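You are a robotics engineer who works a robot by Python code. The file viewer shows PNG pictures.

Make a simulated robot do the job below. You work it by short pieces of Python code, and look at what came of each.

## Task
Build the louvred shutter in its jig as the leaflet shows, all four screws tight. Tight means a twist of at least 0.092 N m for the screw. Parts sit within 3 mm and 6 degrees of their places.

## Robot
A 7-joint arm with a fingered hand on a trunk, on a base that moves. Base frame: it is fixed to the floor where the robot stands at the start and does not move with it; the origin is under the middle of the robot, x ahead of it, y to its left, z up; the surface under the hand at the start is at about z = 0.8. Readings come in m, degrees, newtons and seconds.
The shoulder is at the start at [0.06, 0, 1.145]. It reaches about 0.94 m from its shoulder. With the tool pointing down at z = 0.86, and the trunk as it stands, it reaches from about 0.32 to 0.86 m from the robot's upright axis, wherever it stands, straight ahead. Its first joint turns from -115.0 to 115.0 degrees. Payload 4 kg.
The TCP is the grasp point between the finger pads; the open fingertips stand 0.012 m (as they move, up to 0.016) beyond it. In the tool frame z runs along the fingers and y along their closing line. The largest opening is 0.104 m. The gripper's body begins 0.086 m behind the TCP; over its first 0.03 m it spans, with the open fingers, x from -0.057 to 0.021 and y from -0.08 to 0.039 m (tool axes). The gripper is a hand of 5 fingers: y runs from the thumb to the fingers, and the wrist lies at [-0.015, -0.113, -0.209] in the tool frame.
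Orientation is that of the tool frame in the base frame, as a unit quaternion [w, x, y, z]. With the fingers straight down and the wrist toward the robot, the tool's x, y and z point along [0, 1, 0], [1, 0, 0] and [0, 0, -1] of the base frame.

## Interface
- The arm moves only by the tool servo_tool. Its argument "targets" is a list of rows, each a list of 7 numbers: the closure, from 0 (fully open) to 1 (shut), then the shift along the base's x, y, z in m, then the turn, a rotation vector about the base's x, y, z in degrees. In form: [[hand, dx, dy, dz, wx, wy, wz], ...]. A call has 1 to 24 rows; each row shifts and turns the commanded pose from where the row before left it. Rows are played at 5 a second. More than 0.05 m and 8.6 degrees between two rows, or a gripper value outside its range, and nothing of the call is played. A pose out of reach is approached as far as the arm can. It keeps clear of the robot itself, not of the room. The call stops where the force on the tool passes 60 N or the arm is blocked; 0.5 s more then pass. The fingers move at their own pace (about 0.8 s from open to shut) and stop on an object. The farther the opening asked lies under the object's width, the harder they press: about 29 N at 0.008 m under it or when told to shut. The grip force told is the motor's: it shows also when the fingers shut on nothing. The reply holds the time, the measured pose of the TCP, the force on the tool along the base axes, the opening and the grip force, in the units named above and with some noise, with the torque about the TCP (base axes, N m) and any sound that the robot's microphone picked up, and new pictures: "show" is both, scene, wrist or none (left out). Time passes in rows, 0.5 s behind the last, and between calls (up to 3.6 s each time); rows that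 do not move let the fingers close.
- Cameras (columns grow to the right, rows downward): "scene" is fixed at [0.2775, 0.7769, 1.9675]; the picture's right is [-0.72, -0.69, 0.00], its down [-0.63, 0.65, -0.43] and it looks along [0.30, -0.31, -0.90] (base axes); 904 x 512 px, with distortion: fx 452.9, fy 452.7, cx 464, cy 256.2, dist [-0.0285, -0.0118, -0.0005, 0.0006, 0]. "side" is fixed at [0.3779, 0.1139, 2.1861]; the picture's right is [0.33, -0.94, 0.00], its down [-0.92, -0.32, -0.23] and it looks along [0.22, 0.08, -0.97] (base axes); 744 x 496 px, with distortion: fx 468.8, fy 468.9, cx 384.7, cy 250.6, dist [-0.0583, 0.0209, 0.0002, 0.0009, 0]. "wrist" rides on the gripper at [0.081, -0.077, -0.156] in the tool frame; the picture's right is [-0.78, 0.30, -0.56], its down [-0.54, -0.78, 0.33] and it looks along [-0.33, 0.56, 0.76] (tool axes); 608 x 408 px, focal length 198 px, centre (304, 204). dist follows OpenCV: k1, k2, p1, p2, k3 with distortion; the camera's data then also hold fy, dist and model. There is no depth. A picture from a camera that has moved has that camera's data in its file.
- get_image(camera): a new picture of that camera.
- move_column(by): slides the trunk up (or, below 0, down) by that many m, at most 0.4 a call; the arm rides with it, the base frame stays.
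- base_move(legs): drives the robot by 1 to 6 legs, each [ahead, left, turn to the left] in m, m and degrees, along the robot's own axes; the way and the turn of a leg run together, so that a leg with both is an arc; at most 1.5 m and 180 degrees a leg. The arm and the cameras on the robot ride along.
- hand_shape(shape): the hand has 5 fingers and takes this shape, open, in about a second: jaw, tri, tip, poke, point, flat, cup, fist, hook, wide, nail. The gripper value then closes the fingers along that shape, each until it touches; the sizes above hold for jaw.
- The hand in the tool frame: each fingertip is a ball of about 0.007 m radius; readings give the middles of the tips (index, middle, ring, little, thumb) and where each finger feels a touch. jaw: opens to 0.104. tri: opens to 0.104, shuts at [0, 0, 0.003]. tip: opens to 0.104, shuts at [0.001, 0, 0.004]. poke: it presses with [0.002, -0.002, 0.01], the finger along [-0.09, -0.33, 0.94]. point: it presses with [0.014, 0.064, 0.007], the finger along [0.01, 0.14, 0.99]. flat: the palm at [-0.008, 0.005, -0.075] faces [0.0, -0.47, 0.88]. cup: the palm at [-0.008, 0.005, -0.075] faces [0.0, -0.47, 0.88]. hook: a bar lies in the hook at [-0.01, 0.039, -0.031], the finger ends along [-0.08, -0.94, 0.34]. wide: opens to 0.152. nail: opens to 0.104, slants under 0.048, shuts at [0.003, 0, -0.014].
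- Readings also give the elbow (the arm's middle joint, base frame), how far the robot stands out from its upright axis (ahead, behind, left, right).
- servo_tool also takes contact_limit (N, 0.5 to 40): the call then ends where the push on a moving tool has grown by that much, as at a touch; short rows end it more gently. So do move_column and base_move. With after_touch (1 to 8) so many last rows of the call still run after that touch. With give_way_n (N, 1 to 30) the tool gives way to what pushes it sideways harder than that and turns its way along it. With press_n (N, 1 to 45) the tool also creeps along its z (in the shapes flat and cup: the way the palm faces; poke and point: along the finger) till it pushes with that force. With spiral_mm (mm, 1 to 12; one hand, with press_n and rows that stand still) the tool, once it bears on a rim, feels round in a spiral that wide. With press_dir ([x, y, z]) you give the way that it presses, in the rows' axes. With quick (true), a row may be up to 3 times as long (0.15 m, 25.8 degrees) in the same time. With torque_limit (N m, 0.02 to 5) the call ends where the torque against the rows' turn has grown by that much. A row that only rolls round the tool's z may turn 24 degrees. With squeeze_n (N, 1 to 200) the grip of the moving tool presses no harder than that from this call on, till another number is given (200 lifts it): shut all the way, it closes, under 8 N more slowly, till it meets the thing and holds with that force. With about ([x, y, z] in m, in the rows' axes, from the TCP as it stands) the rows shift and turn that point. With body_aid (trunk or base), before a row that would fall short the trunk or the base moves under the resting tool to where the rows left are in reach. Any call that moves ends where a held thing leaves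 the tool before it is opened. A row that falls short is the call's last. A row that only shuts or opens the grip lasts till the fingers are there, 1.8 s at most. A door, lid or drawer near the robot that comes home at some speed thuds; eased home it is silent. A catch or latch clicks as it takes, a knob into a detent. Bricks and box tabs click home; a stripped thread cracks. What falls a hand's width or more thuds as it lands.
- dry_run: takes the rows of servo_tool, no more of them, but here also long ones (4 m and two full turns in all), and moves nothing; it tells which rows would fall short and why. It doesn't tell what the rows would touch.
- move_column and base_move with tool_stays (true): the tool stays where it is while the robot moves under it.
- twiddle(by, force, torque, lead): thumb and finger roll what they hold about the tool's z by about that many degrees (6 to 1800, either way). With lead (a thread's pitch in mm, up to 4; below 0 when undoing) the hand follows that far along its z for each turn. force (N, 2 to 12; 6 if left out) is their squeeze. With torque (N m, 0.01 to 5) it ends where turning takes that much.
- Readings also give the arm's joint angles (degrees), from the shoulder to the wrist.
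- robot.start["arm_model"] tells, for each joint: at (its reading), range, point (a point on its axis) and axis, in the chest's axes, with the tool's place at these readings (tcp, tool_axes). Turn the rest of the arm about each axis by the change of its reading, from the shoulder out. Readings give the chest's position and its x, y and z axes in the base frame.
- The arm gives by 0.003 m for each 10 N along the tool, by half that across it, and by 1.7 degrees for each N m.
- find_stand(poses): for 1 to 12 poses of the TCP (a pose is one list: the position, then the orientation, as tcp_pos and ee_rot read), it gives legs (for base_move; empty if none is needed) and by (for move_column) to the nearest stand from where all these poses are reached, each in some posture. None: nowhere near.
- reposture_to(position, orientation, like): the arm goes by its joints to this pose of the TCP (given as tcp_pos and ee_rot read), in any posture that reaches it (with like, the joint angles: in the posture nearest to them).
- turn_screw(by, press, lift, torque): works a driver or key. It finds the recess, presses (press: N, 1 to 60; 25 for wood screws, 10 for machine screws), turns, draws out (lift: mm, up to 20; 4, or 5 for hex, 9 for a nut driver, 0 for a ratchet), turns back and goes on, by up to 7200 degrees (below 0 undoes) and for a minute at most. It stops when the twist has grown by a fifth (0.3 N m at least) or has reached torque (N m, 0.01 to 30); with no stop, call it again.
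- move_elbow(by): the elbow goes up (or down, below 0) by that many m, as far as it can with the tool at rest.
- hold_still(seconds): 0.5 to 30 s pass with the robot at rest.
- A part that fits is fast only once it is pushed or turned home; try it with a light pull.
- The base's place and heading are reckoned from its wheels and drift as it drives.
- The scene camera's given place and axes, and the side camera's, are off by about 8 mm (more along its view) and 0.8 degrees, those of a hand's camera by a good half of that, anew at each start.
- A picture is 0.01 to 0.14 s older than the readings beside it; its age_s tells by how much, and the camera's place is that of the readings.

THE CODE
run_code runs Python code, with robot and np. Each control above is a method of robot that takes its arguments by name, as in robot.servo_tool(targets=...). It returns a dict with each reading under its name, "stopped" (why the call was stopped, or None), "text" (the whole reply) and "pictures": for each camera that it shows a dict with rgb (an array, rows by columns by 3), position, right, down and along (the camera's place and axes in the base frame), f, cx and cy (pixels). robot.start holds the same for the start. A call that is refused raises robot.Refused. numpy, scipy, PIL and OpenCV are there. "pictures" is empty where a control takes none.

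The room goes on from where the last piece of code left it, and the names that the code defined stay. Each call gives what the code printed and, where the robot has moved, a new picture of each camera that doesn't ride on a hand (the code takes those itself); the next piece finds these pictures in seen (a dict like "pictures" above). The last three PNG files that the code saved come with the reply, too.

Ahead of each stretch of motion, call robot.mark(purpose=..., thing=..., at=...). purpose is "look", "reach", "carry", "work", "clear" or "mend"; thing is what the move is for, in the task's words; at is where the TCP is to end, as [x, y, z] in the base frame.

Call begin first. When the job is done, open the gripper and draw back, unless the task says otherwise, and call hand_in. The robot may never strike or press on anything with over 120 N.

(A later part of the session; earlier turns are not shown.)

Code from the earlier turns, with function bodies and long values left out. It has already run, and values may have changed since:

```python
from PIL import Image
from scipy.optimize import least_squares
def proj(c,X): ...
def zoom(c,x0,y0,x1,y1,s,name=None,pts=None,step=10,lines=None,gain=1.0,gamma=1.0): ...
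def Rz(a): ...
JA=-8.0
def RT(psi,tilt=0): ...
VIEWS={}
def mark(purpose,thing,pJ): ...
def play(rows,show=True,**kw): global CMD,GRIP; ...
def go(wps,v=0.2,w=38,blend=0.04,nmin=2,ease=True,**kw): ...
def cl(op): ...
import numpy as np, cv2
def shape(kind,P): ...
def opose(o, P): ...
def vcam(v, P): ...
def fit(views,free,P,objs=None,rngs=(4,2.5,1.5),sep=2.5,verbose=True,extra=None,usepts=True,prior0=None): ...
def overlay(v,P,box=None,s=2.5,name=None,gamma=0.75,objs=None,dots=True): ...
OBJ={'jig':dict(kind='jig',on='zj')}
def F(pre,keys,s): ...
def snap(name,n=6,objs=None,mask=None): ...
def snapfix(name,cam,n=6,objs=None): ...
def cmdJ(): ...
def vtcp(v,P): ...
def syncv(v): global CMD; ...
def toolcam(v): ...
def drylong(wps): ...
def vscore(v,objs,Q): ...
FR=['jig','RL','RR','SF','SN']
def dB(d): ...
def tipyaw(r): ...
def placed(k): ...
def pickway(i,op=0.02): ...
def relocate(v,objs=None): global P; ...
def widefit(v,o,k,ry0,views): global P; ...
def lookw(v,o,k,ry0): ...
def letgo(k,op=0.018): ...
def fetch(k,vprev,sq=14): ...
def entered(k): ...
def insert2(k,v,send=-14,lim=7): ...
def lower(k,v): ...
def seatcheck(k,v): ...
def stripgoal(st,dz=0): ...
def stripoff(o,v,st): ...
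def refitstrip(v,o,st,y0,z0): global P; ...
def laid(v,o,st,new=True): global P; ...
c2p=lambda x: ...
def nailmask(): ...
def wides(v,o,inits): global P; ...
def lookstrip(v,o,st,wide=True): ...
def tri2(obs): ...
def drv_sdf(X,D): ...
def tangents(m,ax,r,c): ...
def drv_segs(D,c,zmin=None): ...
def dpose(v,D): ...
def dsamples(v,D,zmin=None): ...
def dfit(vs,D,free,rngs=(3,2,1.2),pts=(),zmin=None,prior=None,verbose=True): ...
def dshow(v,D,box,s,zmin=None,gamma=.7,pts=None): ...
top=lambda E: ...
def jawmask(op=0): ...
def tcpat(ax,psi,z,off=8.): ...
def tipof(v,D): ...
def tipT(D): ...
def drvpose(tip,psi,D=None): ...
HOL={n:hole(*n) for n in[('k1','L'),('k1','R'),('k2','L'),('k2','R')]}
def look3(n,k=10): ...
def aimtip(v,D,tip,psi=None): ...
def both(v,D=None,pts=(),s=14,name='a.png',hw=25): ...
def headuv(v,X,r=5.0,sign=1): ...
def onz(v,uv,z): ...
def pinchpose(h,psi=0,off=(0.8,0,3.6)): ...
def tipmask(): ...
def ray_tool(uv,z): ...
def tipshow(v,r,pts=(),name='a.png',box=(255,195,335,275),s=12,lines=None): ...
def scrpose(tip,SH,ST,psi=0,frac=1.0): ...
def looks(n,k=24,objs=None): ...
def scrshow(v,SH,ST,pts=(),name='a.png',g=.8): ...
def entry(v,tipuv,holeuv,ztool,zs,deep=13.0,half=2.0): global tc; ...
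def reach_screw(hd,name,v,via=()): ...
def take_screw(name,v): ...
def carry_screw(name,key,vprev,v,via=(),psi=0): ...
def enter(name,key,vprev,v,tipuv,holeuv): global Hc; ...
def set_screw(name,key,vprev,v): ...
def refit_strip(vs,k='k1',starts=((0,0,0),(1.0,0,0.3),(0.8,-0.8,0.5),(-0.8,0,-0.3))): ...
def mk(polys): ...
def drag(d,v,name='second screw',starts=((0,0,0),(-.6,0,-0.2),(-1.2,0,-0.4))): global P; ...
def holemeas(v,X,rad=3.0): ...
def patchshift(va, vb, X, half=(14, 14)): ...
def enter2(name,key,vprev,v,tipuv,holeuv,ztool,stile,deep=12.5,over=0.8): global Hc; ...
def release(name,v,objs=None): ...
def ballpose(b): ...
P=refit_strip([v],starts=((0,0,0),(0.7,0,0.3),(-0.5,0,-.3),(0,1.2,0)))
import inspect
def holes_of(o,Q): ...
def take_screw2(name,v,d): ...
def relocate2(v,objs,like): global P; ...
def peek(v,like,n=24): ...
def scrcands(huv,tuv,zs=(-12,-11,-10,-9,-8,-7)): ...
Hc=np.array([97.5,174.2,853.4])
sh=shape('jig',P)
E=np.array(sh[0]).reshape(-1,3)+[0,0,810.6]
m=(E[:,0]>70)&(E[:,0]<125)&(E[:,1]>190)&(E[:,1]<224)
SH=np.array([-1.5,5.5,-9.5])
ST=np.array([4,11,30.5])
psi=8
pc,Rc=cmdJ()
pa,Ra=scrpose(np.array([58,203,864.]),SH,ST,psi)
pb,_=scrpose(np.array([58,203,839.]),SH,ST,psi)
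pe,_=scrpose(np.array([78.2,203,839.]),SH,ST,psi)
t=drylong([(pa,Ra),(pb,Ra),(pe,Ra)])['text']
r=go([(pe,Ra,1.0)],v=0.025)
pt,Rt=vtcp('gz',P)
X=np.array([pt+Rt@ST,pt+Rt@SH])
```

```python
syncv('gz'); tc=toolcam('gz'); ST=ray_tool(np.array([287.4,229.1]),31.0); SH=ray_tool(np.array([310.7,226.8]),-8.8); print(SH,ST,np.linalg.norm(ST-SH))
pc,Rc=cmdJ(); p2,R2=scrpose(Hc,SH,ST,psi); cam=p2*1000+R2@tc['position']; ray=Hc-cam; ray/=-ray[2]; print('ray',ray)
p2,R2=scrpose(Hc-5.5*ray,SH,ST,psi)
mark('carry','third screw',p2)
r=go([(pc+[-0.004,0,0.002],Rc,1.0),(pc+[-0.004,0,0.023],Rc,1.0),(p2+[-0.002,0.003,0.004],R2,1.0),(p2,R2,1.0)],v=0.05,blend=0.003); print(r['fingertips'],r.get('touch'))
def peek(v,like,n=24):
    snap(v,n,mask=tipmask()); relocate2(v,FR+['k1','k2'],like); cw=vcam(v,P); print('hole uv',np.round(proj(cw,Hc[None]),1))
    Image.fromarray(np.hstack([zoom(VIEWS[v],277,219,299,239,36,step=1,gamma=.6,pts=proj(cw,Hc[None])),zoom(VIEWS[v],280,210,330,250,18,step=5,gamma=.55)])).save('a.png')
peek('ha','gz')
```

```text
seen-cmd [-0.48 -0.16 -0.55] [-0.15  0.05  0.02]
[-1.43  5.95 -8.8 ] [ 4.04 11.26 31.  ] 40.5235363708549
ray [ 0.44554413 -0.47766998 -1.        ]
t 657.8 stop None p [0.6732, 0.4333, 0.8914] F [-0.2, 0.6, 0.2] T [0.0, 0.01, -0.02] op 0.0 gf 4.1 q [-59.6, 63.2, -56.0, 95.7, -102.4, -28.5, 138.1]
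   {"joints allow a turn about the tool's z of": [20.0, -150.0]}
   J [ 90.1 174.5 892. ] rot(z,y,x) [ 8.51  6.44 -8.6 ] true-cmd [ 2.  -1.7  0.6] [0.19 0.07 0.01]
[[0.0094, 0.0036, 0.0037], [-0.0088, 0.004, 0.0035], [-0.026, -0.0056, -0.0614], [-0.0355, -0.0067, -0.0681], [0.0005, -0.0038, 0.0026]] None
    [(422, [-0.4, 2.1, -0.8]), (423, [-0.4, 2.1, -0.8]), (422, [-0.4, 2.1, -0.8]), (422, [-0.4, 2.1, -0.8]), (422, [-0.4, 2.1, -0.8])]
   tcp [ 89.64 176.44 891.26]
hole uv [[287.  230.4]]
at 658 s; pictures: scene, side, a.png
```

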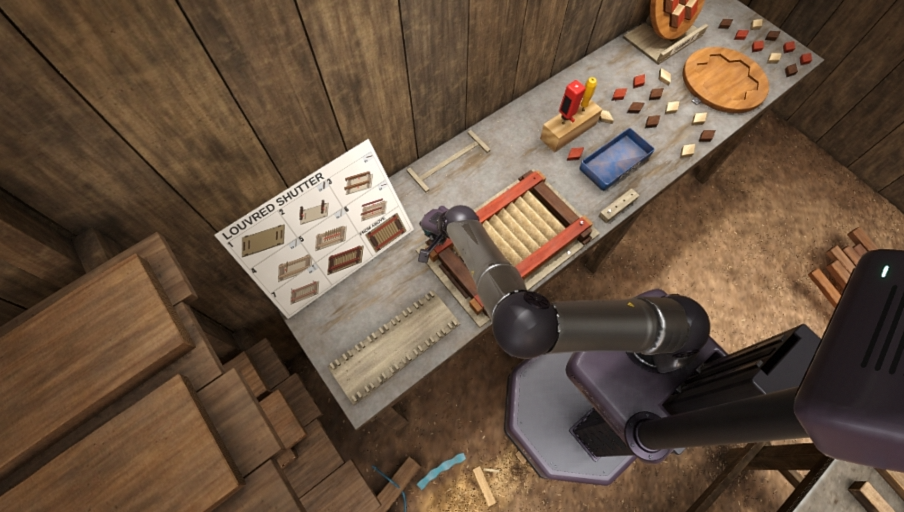

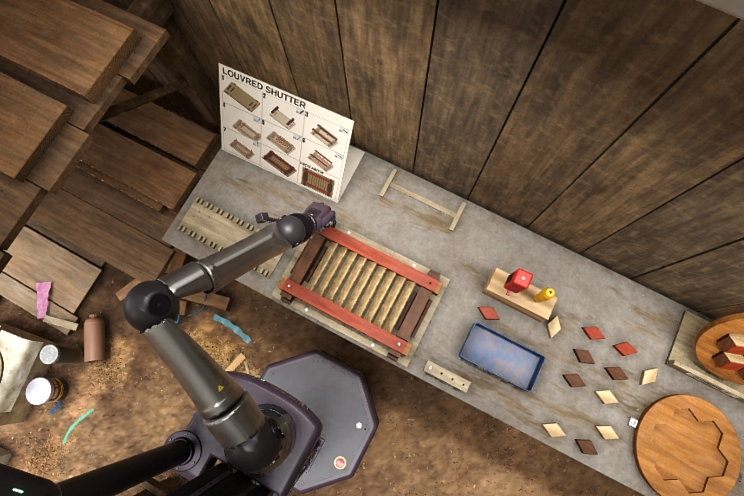

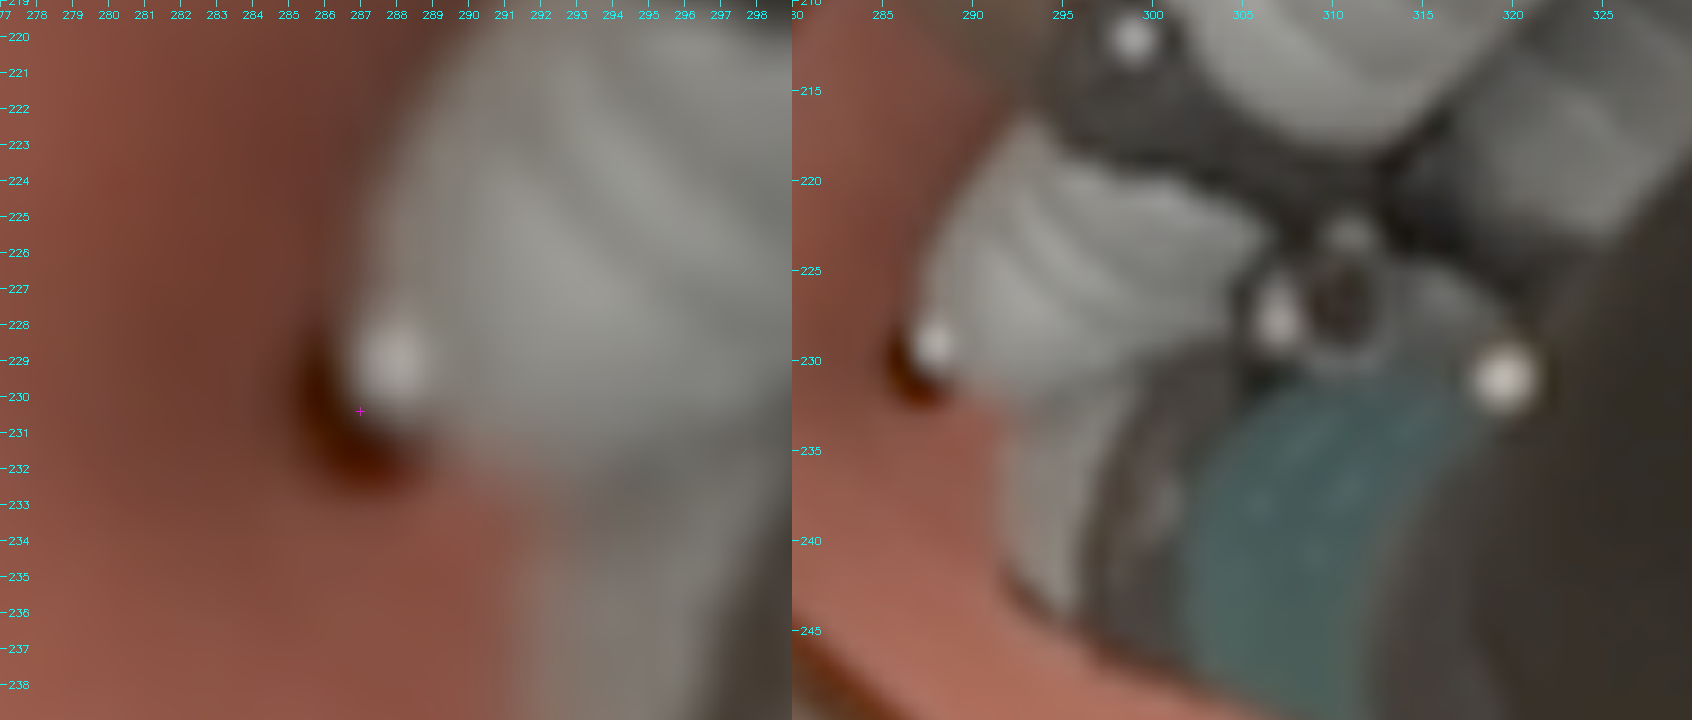

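```python
def lead_in(name,vprev,v,tipuv,holeuv,ztool,zs=853.4,depth=4.0):
    global tc,Hc,ST,TIPC
    tc=toolcam(vprev); ST=ray_tool(np.array(tipuv),ztool); pt,Rt=vtcp(vprev,P); X=pt+Rt@ST; cw=vcam(vprev,P); ray=X-cw['position']; ray/=-ray[2]
    s=least_squares(lambda x:proj(cw,np.array([[x[0],x[1],zs]]))[0]-np.array(holeuv),X[:2]); Hc=np.r_[s.x,zs]
    print('   tip',np.round(X,1),'hole',np.round(Hc,1),'ray',np.round(ray,2))
    path=[Hc-3*ray,Hc-2*ray,Hc-1.2*ray,Hc-0.5*ray,Hc+0.2*ray,Hc+0.9*ray,Hc+1.4*ray,Hc+1.0*ray+[0,0,-1.2],Hc+0.3*ray+[0,0,-depth+0.3]]
    TIPC=path[-1]; pc,Rc=cmdJ(); mark('carry',name,pc+(path[-1]-X)/1000)
    rows=[];pp=X
    for q in path: rows.append([1.0,*map(float,Rz(JA)@(q-pp)/1000),0,0,0]); pp=q
    r=play(rows); print(r['fingertips'],r.get('touch'))
    snap(v,20,mask=tipmask()); relocate2(v,FR+['k1','k2'],vprev); pt,Rt=vtcp(v,P); print('model tip',np.round(pt+Rt@ST,1))
    Image.fromarray(np.hstack([zoom(VIEWS[x],280,214,322,242,20,step=2,gamma=.55) for x in(vprev,v)])).save('a.png'); return r
r=lead_in('third screw','ha','hb',[288.0,228.9],[287.0,230.4],31.0)
```

```text
tip [ 97.3 176.7 858.8] hole [ 97.5 174.2 853.4] ray [ 0.45 -0.48 -1.  ]
t 659.9 stop None p [0.6729, 0.4318, 0.8826] F [-1.0, -0.1, 1.3] T [0.0, -0.03, 0.0] op 0.0 gf 4.2 q [-58.8, 63.7, -54.7, 95.9, -100.7, -27.4, 136.3]
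   {"joints allow a turn about the tool's z of": [20.0, -160.0]}
   J [ 90.4 169.9 881.6] rot(z,y,x) [ 8.39  6.37 -8.64] true-cmd [ 2.  -3.6 -0.4] [ 0.14 -0.02 -0.1 ]
[[0.0094, 0.0036, 0.0037], [-0.0088, 0.004, 0.0035], [-0.026, -0.0056, -0.0614], [-0.0355, -0.0067, -0.0681], [0.0005, -0.0038, 0.0026]] None
    [(405, [-1.4, 3.3, 0.3]), (405, [-1.4, 3.3, 0.4]), (412, [-1.2, 3.3, -0.4]), (404, [-1.4, 3.3, 0.4]), (406, [-1.4, 3.3, 0.4])]
   tcp [ 89.17 173.06 881.26]
model tip [ 96.8 173.3 848.8]
at 660 s; pictures: scene, side, a.png
```

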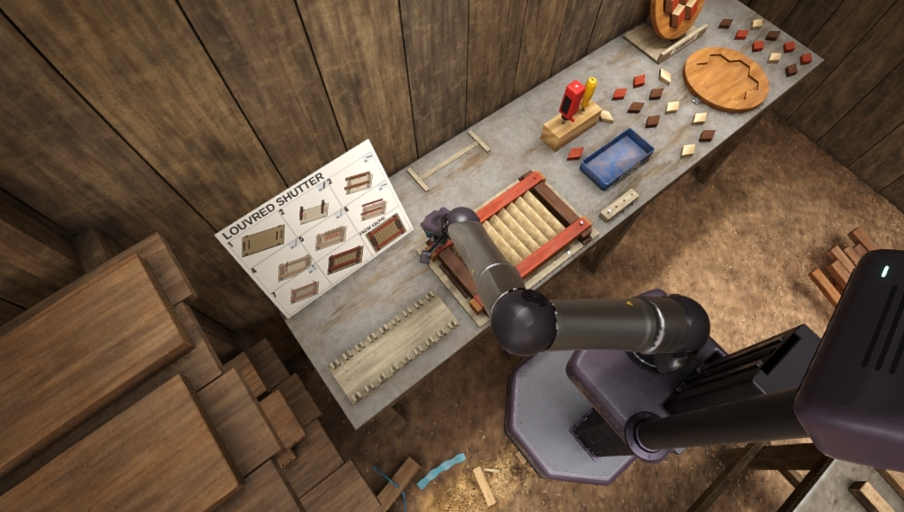

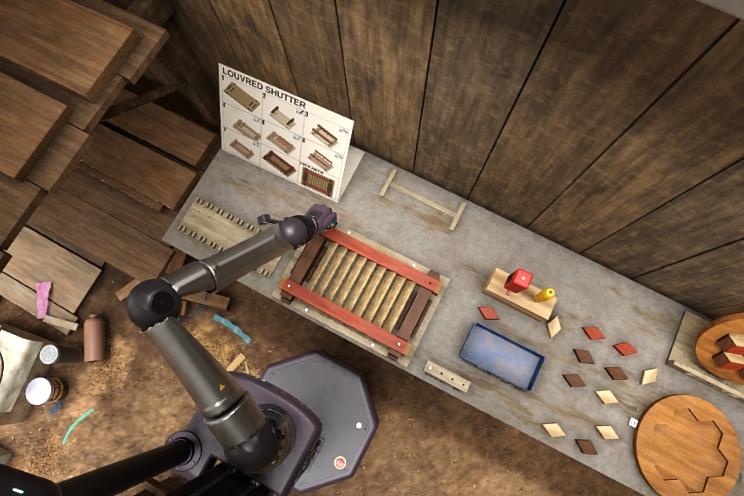

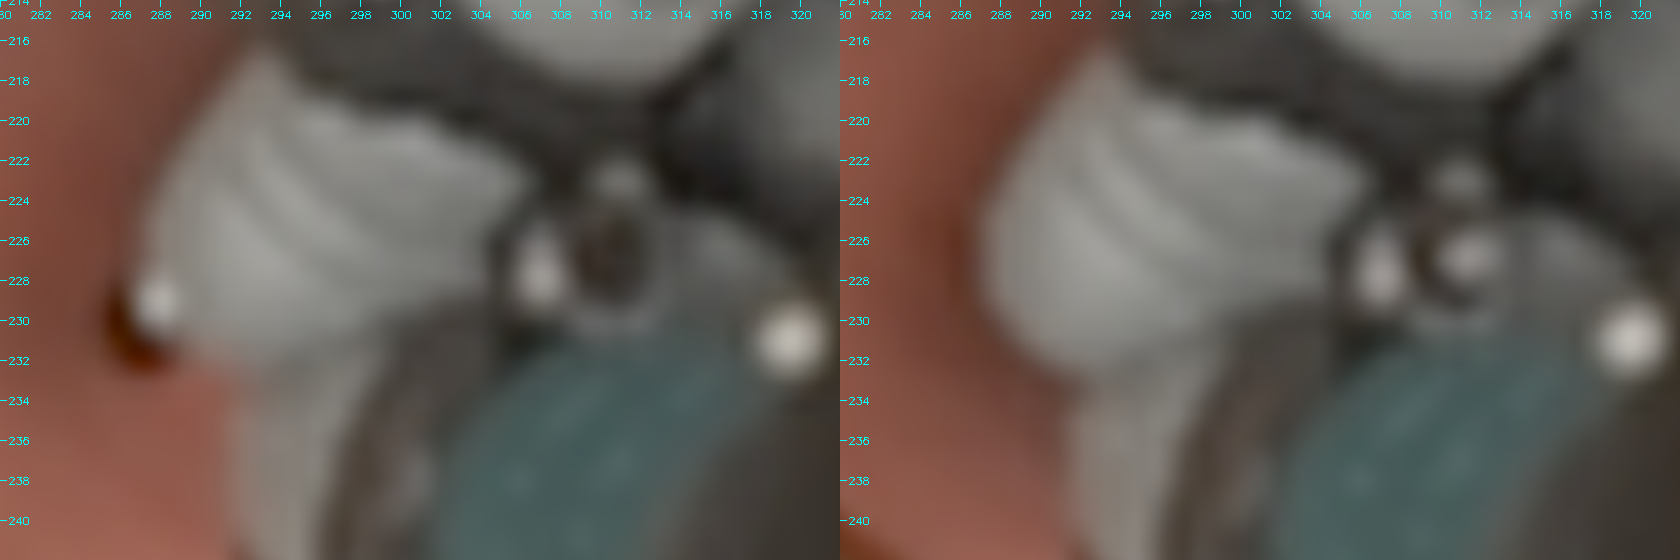

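```python
def step_in(name,vprev,v,steps):
    pc,Rc=cmdJ(); mark('carry',name,pc+np.sum(steps,0)/1000)
    r=play([[1.0,*map(float,Rz(JA)@np.array(s,float)/1000),0,0,0] for s in steps]); print(r['fingertips'],r.get('touch'))
    snap(v,20,mask=tipmask()); relocate2(v,FR+['k1','k2'],vprev); pt,Rt=vtcp(v,P); print('model tip',np.round(pt+Rt@ST,1))
    Image.fromarray(np.hstack([zoom(VIEWS[x],280,214,322,242,20,step=2,gamma=.55) for x in(vprev,v)])).save('a.png'); return r
r=step_in('third screw','hb','hc',[(0.6,1.1,-0.4),(0.5,0.9,-0.6),(0,0,-0.8),(0,0,-1.0),(0,0,-1.3),(0,0,-1.8)])
```

```text
t 661.4 stop None p [0.6753, 0.4338, 0.8767] F [-0.6, 0.6, -0.1] T [0.0, 0.0, 0.01] op 0.0 gf 4.1 q [-58.5, 64.5, -54.2, 95.3, -100.2, -27.1, 136.3]
   {"joints allow a turn about the tool's z of": [20.0, -150.0]}
   J [ 92.1 172.1 876.5] rot(z,y,x) [ 8.41  6.37 -8.62] true-cmd [ 2.7 -3.4  0.4] [ 0.16 -0.02 -0.08]
[[0.0094, 0.0036, 0.0037], [-0.0088, 0.004, 0.0035], [-0.026, -0.0056, -0.0614], [-0.0355, -0.0067, -0.0681], [0.0005, -0.0038, 0.0026]] None
    [(380, [-1.4, 3.1, -0.5]), (380, [-1.4, 3.1, -0.5]), (385, [-1.4, 3.1, -0.5]), (380, [-1.4, 3.1, -0.5]), (384, [-1.4, 3.1, -0.5])]
   tcp [ 90.67 175.19 875.95]
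model tip [ 98.3 175.5 843.5]
at 661 s; pictures: scene, side, a.png
```

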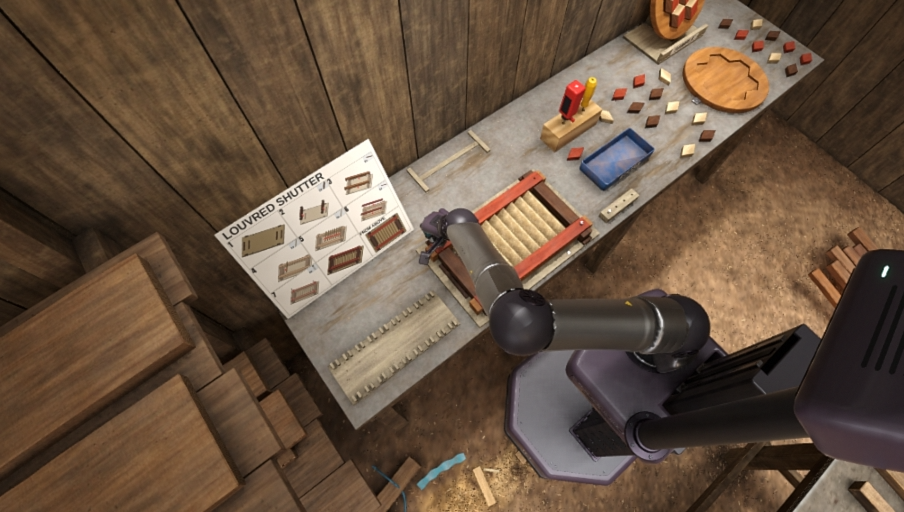

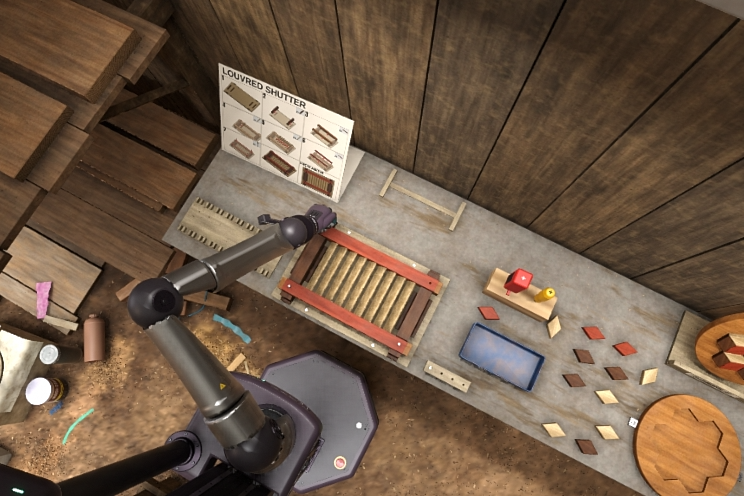

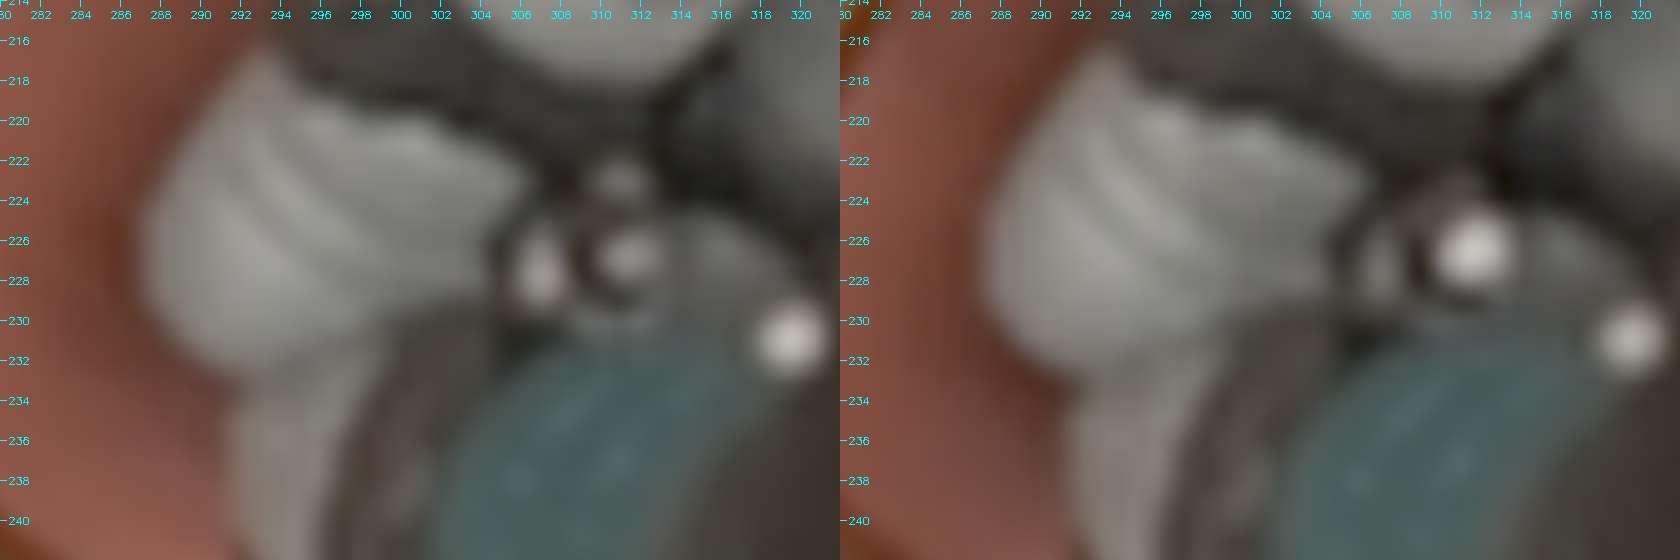

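```python
r=step_in('third screw','hc','hd',[(0,0,-1.3),(-0.1,-0.1,-1.5),(-0.1,-0.1,-1.4),(0,0,-0.8)])
```

```text
t 662.5 stop None p [0.6753, 0.432, 0.8713] F [0.7, -0.4, 0.9] T [0.02, -0.02, -0.01] op 0.0 gf 4.0 q [-58.2, 64.9, -53.6, 95.2, -99.5, -26.5, 135.8]
   {"joints allow a turn about the tool's z of": [20.0, -150.0]}
   J [ 91.4 173.9 871.9] rot(z,y,x) [ 8.37  6.21 -8.57] true-cmd [ 2.2 -1.4  0.9] [ 0.21 -0.18 -0.09]
[[0.0094, 0.0036, 0.0037], [-0.0088, 0.004, 0.0035], [-0.026, -0.0056, -0.0614], [-0.0355, -0.0067, -0.0681], [0.0005, -0.0038, 0.0026]] None
    [(358, [-1.2, 1.6, -0.3]), (334, [-1.3, 1.7, -0.1]), (361, [-1.2, 1.6, -0.4]), (356, [-1.2, 1.6, -0.3]), (357, [-1.3, 1.6, -0.3])]
   tcp [ 90.13 175.35 871.6 ]
model tip [ 97.9 175.6 839.1]
at 662 s; pictures: scene, side, a.png
```

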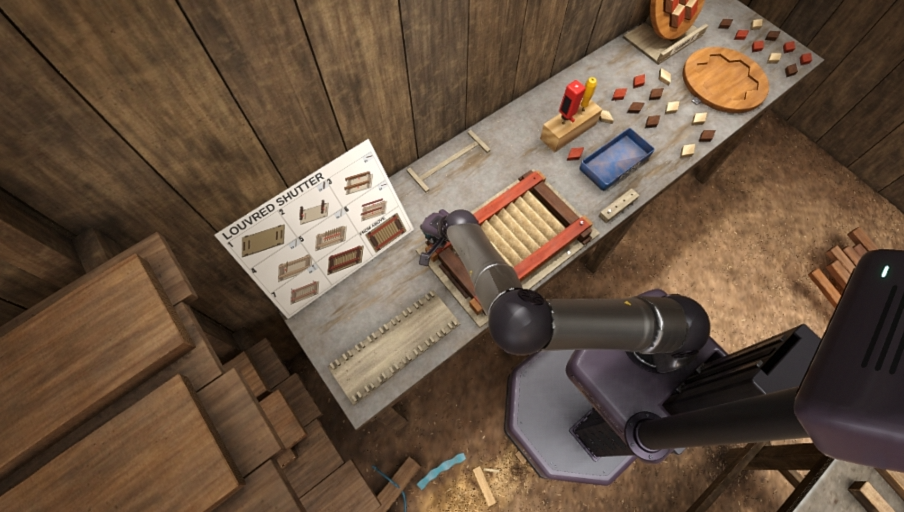

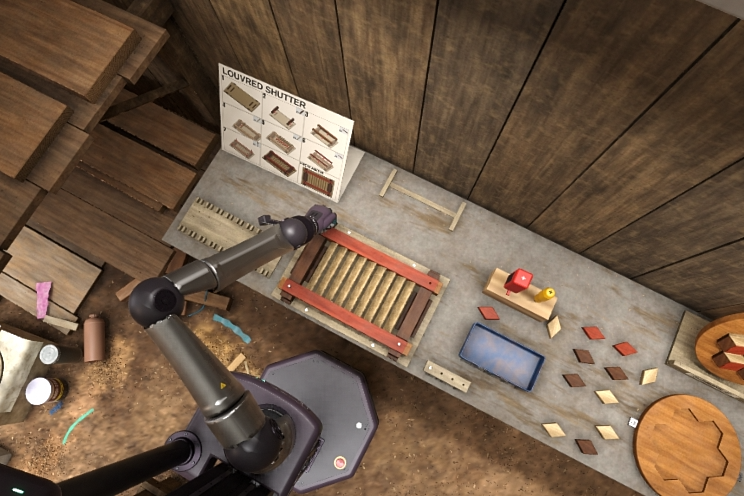

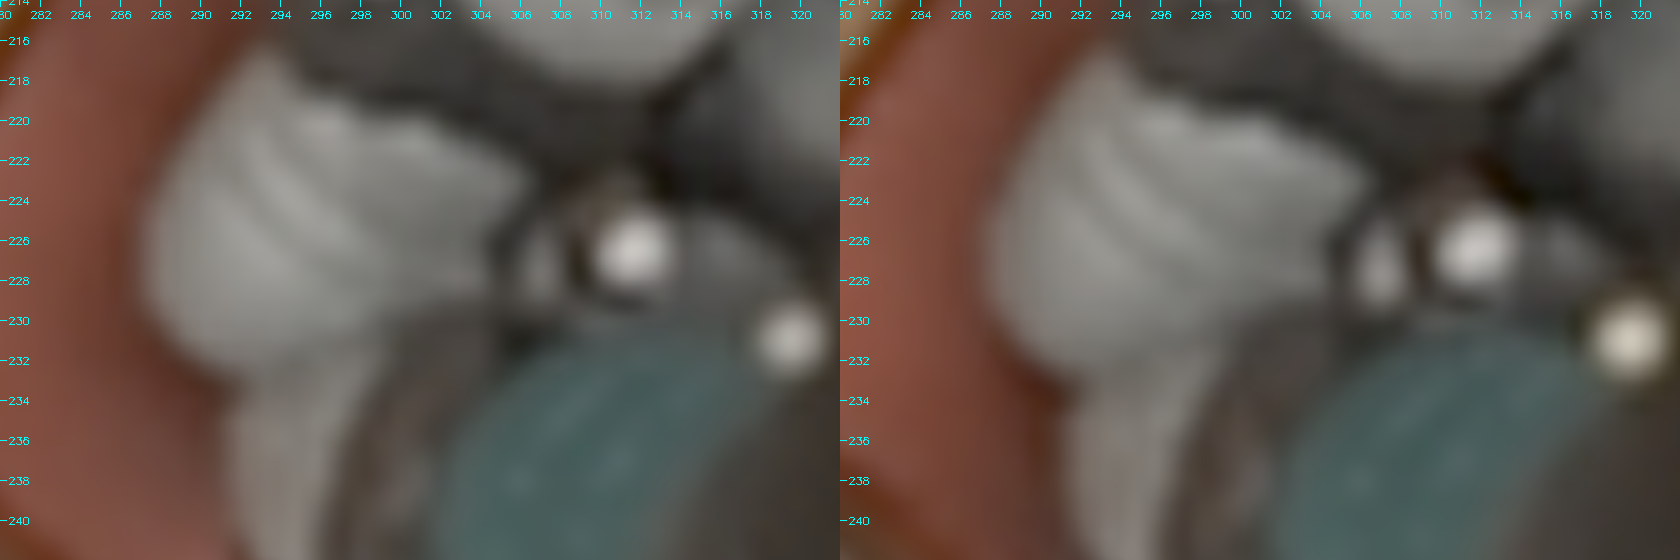

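```python
pc,Rc=cmdJ(); mark('clear','third screw',pc+[0,0,0.002]); g=cl(0.032)
r=play([[cl(0.004),0,0,0,0,0,0],[cl(0.010),0,0,0.0005,0,0,0],[cl(0.019),0,0,0.0007,0,0,0],[g,0,0,0.0008,0,0,0],[g,0,0,0.0,0,0,0]]); print(r['fingertips'],r.get('touch'))
c=snap('he',16,mask=tipmask()); relocate2('he',FR+['k1','k2'],'hd'); cw=vcam('he',P)
Image.fromarray(zoom(c,265,200,335,260,14,step=10,gamma=.7,pts=proj(cw,np.array([Hc+[0,0,z] for z in(0,5,10,15,20,25)])))).save('a.png')
```

```text
t 664.6 stop None p [0.6727, 0.4325, 0.8744] F [0.9, 0.3, 0.0] T [0.01, -0.03, -0.01] op 0.0332 gf 0.0 q [-58.4, 64.6, -53.8, 95.5, -99.6, -26.7, 135.8]
   {"joints allow a turn about the tool's z of": [20.0, -160.0]}
   J [ 89.3 174.2 873.9] rot(z,y,x) [ 8.41  6.37 -8.57] true-cmd [ 0.  -1.1  0.9] [ 0.21 -0.01 -0.08]
[[0.0087, 0.0228, 0.0039], [-0.009, 0.0231, 0.0034], [-0.0248, -0.0066, -0.0558], [-0.035, -0.0089, -0.0621], [0.0004, -0.0248, 0.0028]] None
    [(384, [0.1, 1.1, -0.8]), (381, [0.1, 1.1, -0.7]), (383, [0.1, 1.1, -0.7]), (384, [0.1, 1.1, -0.8]), (387, [0.1, 1.1, -0.8])]
   tcp [ 89.48 175.21 873.27]
at 665 s; pictures: scene, side, a.png
```

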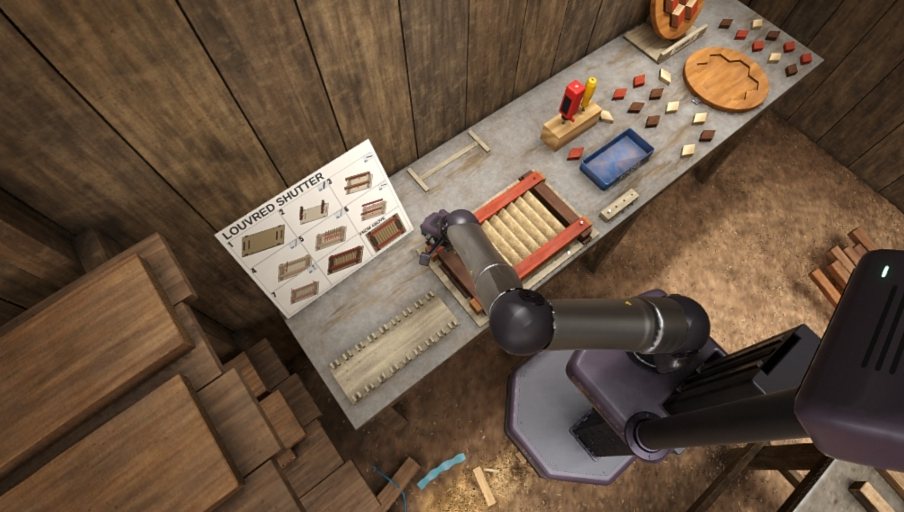

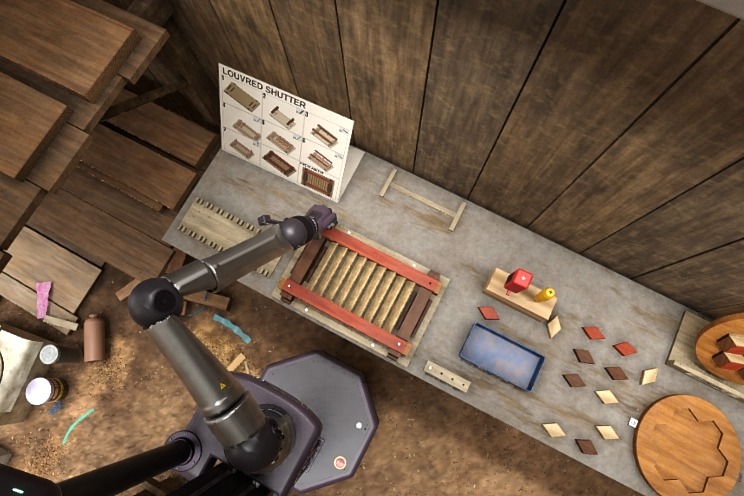

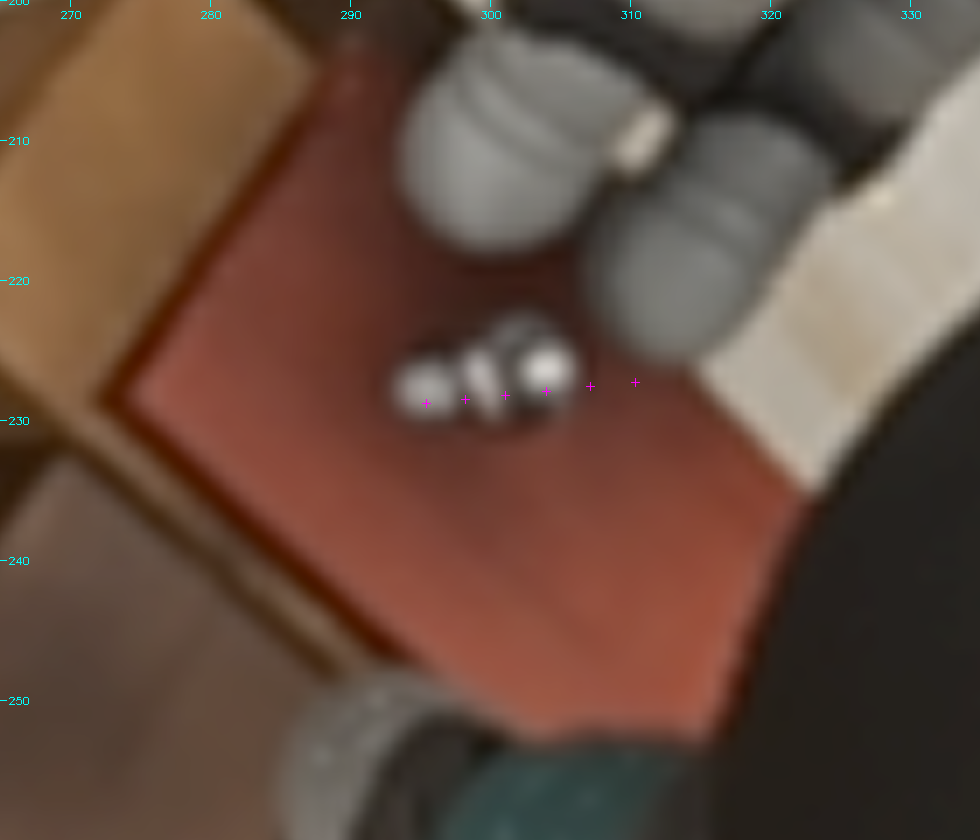

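```python
HSEEN_k1L=Hc.copy()
syncv('he'); pc,Rc=cmdJ(); mark('clear','third screw',pc+[0,0,0.03])
mid=np.array([0.050,-0.200,0.915])
w=[(pc+[0,0,0.028],Rc,cl(0.032)),(mid,RT(0),cl(0.028))]
print(drylong([x[:2] for x in w])['text'][:100])
mark('reach','fourth screw',np.array([-0.1153,-0.2813,0.8385]))
r=go(w,v=0.18,blend=0.015)
snap('hf',24,mask=tipmask()); s=snapfix('hfS','scene',20); s['tcpview']='hf'; d=snapfix('hfD','side',20); d['tcpview']='hf'
relocate('hf',FR+['k2'])
Image.fromarray(cv2.resize(VIEWS['hf']['rgb'],None,fx=2,fy=2,interpolation=cv2.INTER_CUBIC)).save('a.png')
Q=refit_strip(['hf'],'k1')
print(holemeas('hf',HOL[('k1','R')]))
```

```text
seen-cmd [ 0.22 -0.05  0.19] [ 0.14 -0.01 -0.01]
every row is in reach
fingertips at the last pose, as now bent (base frame): [[0.611, 0.071, 0.911],
t 668.5 stop None p [0.5862, 0.0646, 0.9141] F [-0.1, 0.1, -0.3] T [0.0, -0.01, 0.01] op 0.0268 gf 0.0 q [-9.3, 57.8, -54.9, 104.1, -72.5, -52.5, 76.1]
   {"joints allow a turn about the tool's z of": [40.0, -320.0]}
   J [  50.4 -203.6  916. ] rot(z,y,x) [ 0.02 -0.16  0.2 ] true-cmd [ 0.4 -3.6  1. ] [ 0.2  -0.16  0.02]
    [(407, [-0.4, 1.0, -1.8]), (407, [-0.4, 1.0, -1.8]), (407, [-0.4, 1.0, -1.8]), (384, [-0.8, 1.0, -1.7]), (407, [-0.4, 1.0, -1.8])]
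   view off [-0.4   1.04 -1.78  0.01  0.07 -0.  ]
728 [98.39, -1.64, -0.47] [[99.8, 173.7], [96.9, -176.9]] [[-0.4, 1.0, -1.8]]
725 [98.4, -1.64, -0.46] [[99.8, 173.7], [97.0, -176.9]] [[-0.4, 1.1, -1.8]]
726 [98.39, -1.69, -0.45] [[99.8, 173.6], [97.0, -177.0]] [[-0.4, 1.1, -1.8]]
728 [98.38, -1.61, -0.49] [[99.9, 173.7], [96.9, -176.9]] [[-0.4, 1.0, -1.8]]
(array([  97.16146637, -176.40728675]), np.float64(4.829673742557377))
at 669 s; pictures: scene, side, a.png
```

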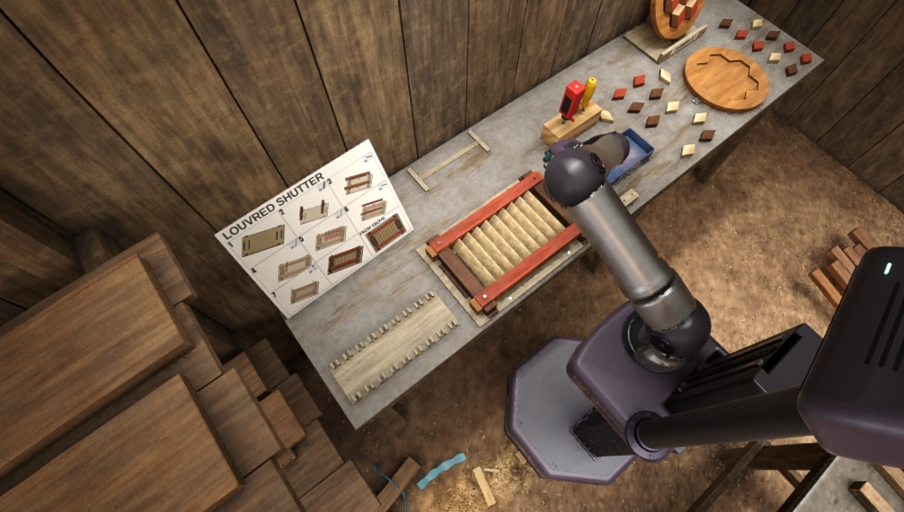

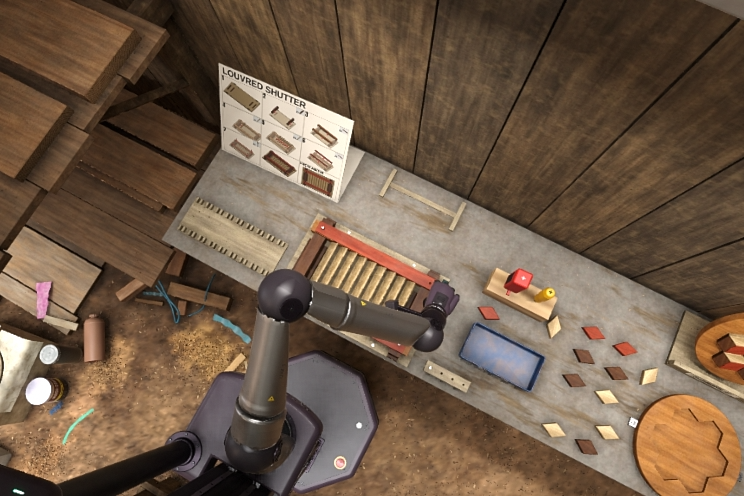

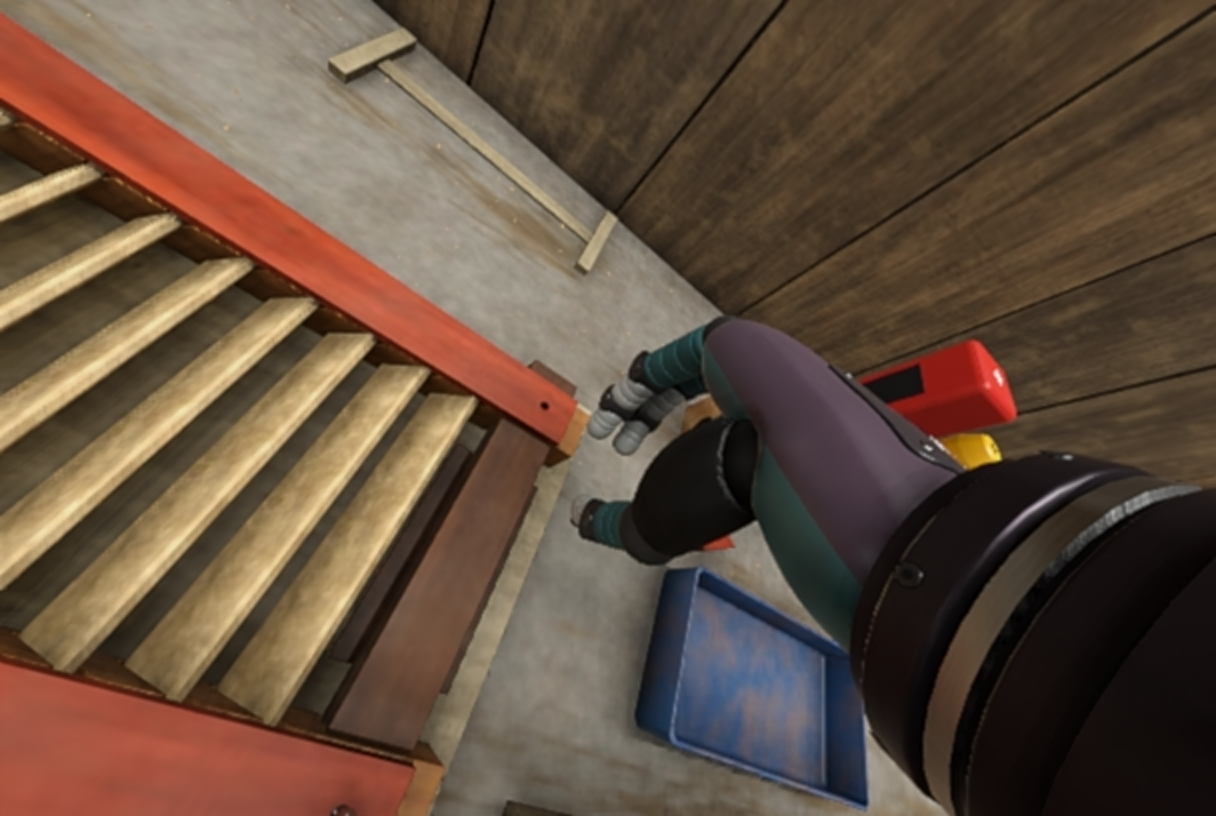

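```python
def fit_far(vs,Q0,starts=((0,0,0),(0.7,-0.7,0),(0,-1,-0.2),(-0.6,0,0.15))):
    fre={**F('k1','x y',2),**F('k1','a',.6),**F('SF','x y',1.5),**F('SF','a',.4)}
    for v in vs: fre.update({**F('v'+v,'x y z',1.0),**F('v'+v,'rx ry rz',.08)})
    out=[]
    for st in starts:
        Q=dict(Q0); Q['SF.x']+=st[0]; Q['SF.y']+=st[1]; Q['SF.a']+=st[2]
        Q=fit(vs,fre,Q,objs=FR+['k1','k2'],rngs=(2.0,1.5,1.2),sep=2.0,verbose=False,prior0={x:0 for x in fre if x.startswith('v')})
        sc=sum(vscore(v,FR+['k1','k2'],Q) for v in vs); out.append((sc,Q))
        print(round(sc),'k1',[holes_of('k1',Q)[n][:2] for n in 'LR'],'SF',[holes_of('SF',Q)[n][:2] for n in 'LR'])
    return max(out,key=lambda x:x[0])[1]
Q3=fit_far(['hf'],Q)
Q4=fit_far(['hf','he'],Q)
overlay('hf',Q3,box=(230,170,305,240),s=14,name='a.png',objs=FR+['k1'])
overlay('he',Q4,box=(245,180,335,265),s=11,name='b.png',objs=FR+['k1'])
for nm,X in (('L',(98,175,853.4)),('R',(98,-175.5,853.4)),('mid',(98,0,853.4))):
    print(nm, patchshift('gmS','hfS',np.array(X)), patchshift('gmD','hfD',np.array(X)))
```

```text
729 k1 [[100.2, 173.5], [97.0, -177.1]] SF [[98.6, 175.6], [97.8, -175.0]]
729 k1 [[100.2, 173.5], [97.0, -177.1]] SF [[98.6, 175.5], [97.8, -175.1]]
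728 k1 [[100.2, 173.5], [96.9, -177.1]] SF [[98.7, 175.5], [97.7, -175.1]]
728 k1 [[100.1, 173.5], [96.9, -177.1]] SF [[98.5, 175.6], [97.8, -175.0]]
1136 k1 [[99.4, 174.3], [97.1, -176.3]] SF [[98.1, 175.3], [97.9, -175.3]]
1134 k1 [[99.4, 174.3], [97.1, -176.3]] SF [[98.1, 175.3], [97.9, -175.3]]
1133 k1 [[99.4, 174.3], [97.0, -176.3]] SF [[98.1, 175.3], [97.9, -175.3]]
1136 k1 [[99.4, 174.3], [97.1, -176.3]] SF [[98.1, 175.3], [97.9, -175.3]]
L (array([0.21, 2.98]), 14.2) (array([ 0.93, -3.32]), 25.9)
R (array([-0.6 ,  0.48]), 5.8) (array([-1.43,  5.71]), 20.7)
mid (array([-2.43,  0.77]), 13.9) (array([ 1.74, -0.46]), 5.9)
at 669 s; pictures: a.png, b.png
```

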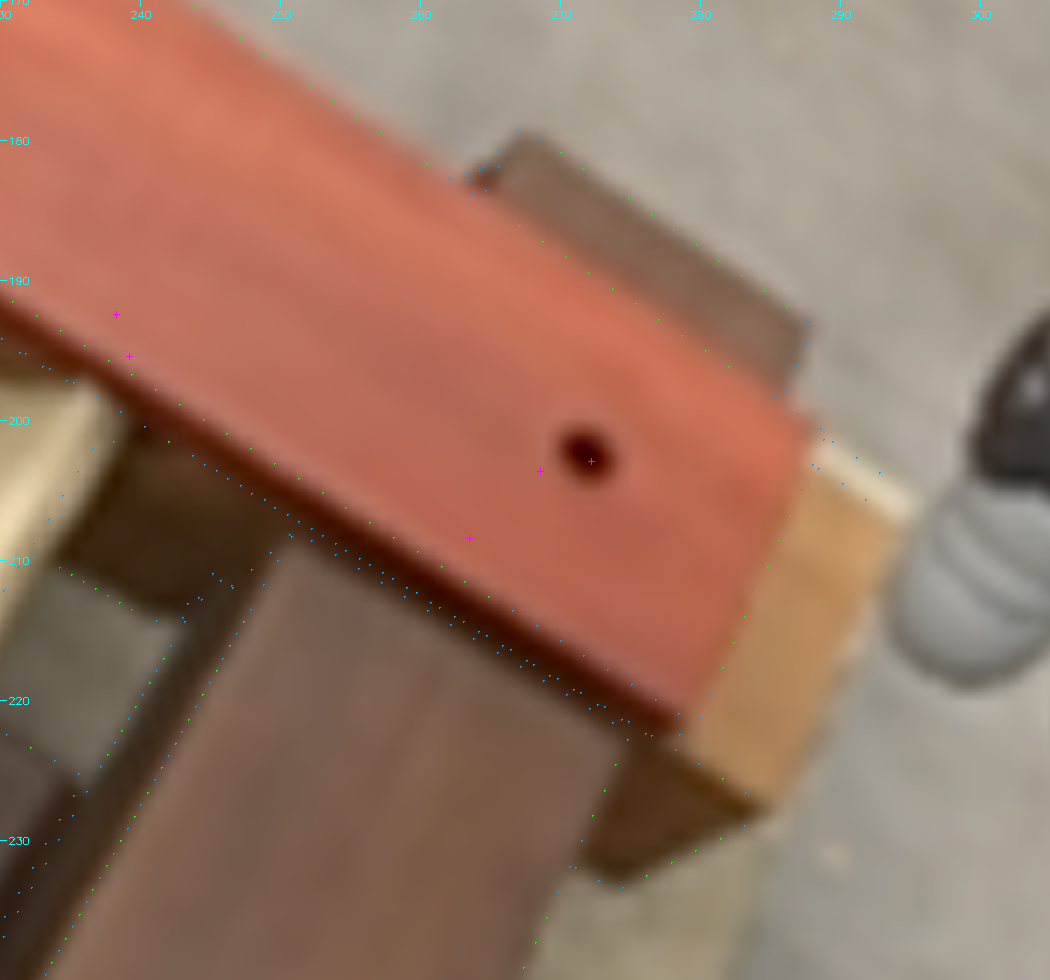

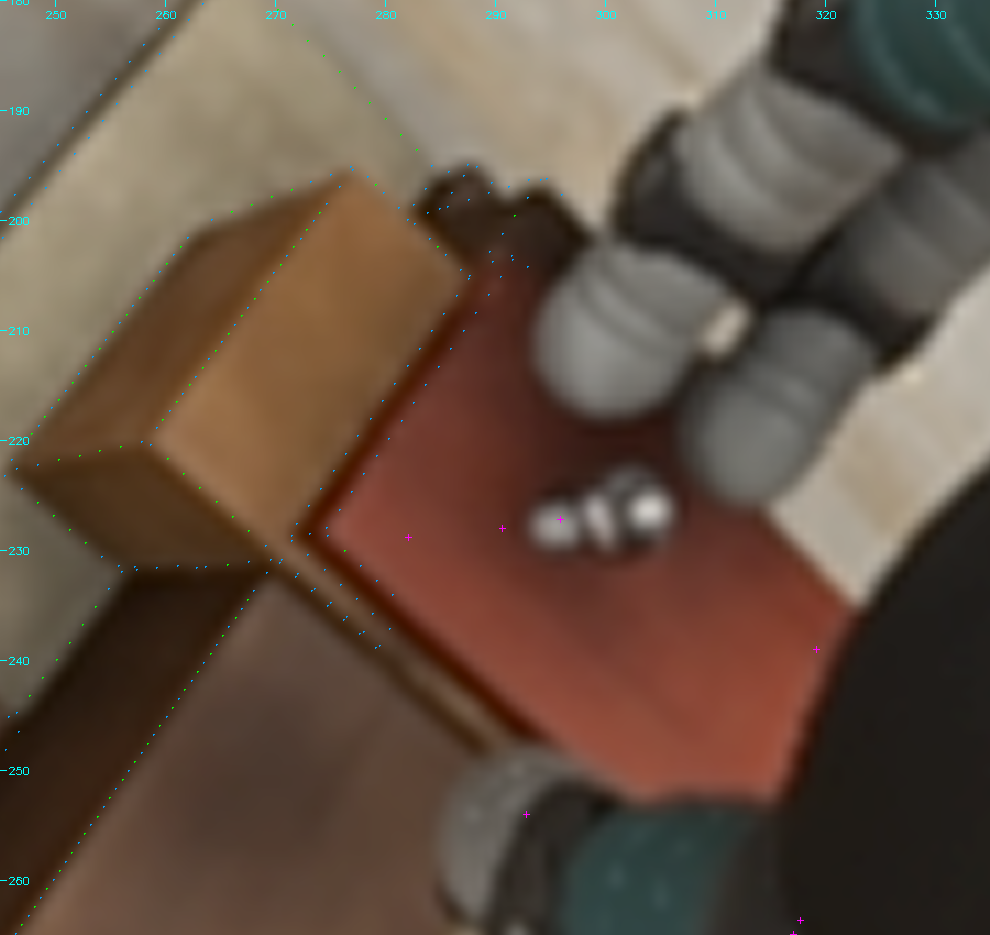

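```python
P.update({k:Q4[k] for k in Q4 if k.split('.')[0] in('k1','SF','vhf','vhe')})
HOL[('k1','R')]=np.array([97.1,-176.3,853.4])
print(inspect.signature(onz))
cw=vcam('gn',P)
def uvz(cw,uv,z): return np.round(np.r_[least_squares(lambda x:proj(cw,np.array([[x[0],x[1],z]]))[0]-np.array(uv),[-110.,-290]).x,z],1)
print('4th head',uvz(cw,(270.3,212.5),839),'base',uvz(cw,(264.8,218),821)); print('3rd head',uvz(cw,(302.6,231.2),839),'base',uvz(cw,(293.5,234.5),821))
cw=vcam('go',P); print('go: 4th?',np.round(proj(cw,np.array([[-113.5,-281.4,839],[-113.5,-281.4,821],[-112.5,-318.3,821]])),1))
Image.fromarray(zoom(VIEWS['go'],225,205,300,265,14,step=5,gamma=.8,pts=proj(cw,np.array([[-113.5,-281.4,839],[-113.5,-281.4,821],[-112.5,-318.3,821]])))).save('a.png')
```

```text
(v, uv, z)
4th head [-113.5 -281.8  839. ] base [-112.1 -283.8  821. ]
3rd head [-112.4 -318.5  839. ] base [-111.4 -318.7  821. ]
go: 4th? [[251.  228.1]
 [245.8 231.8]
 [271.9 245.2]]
at 669 s; pictures: a.png
```

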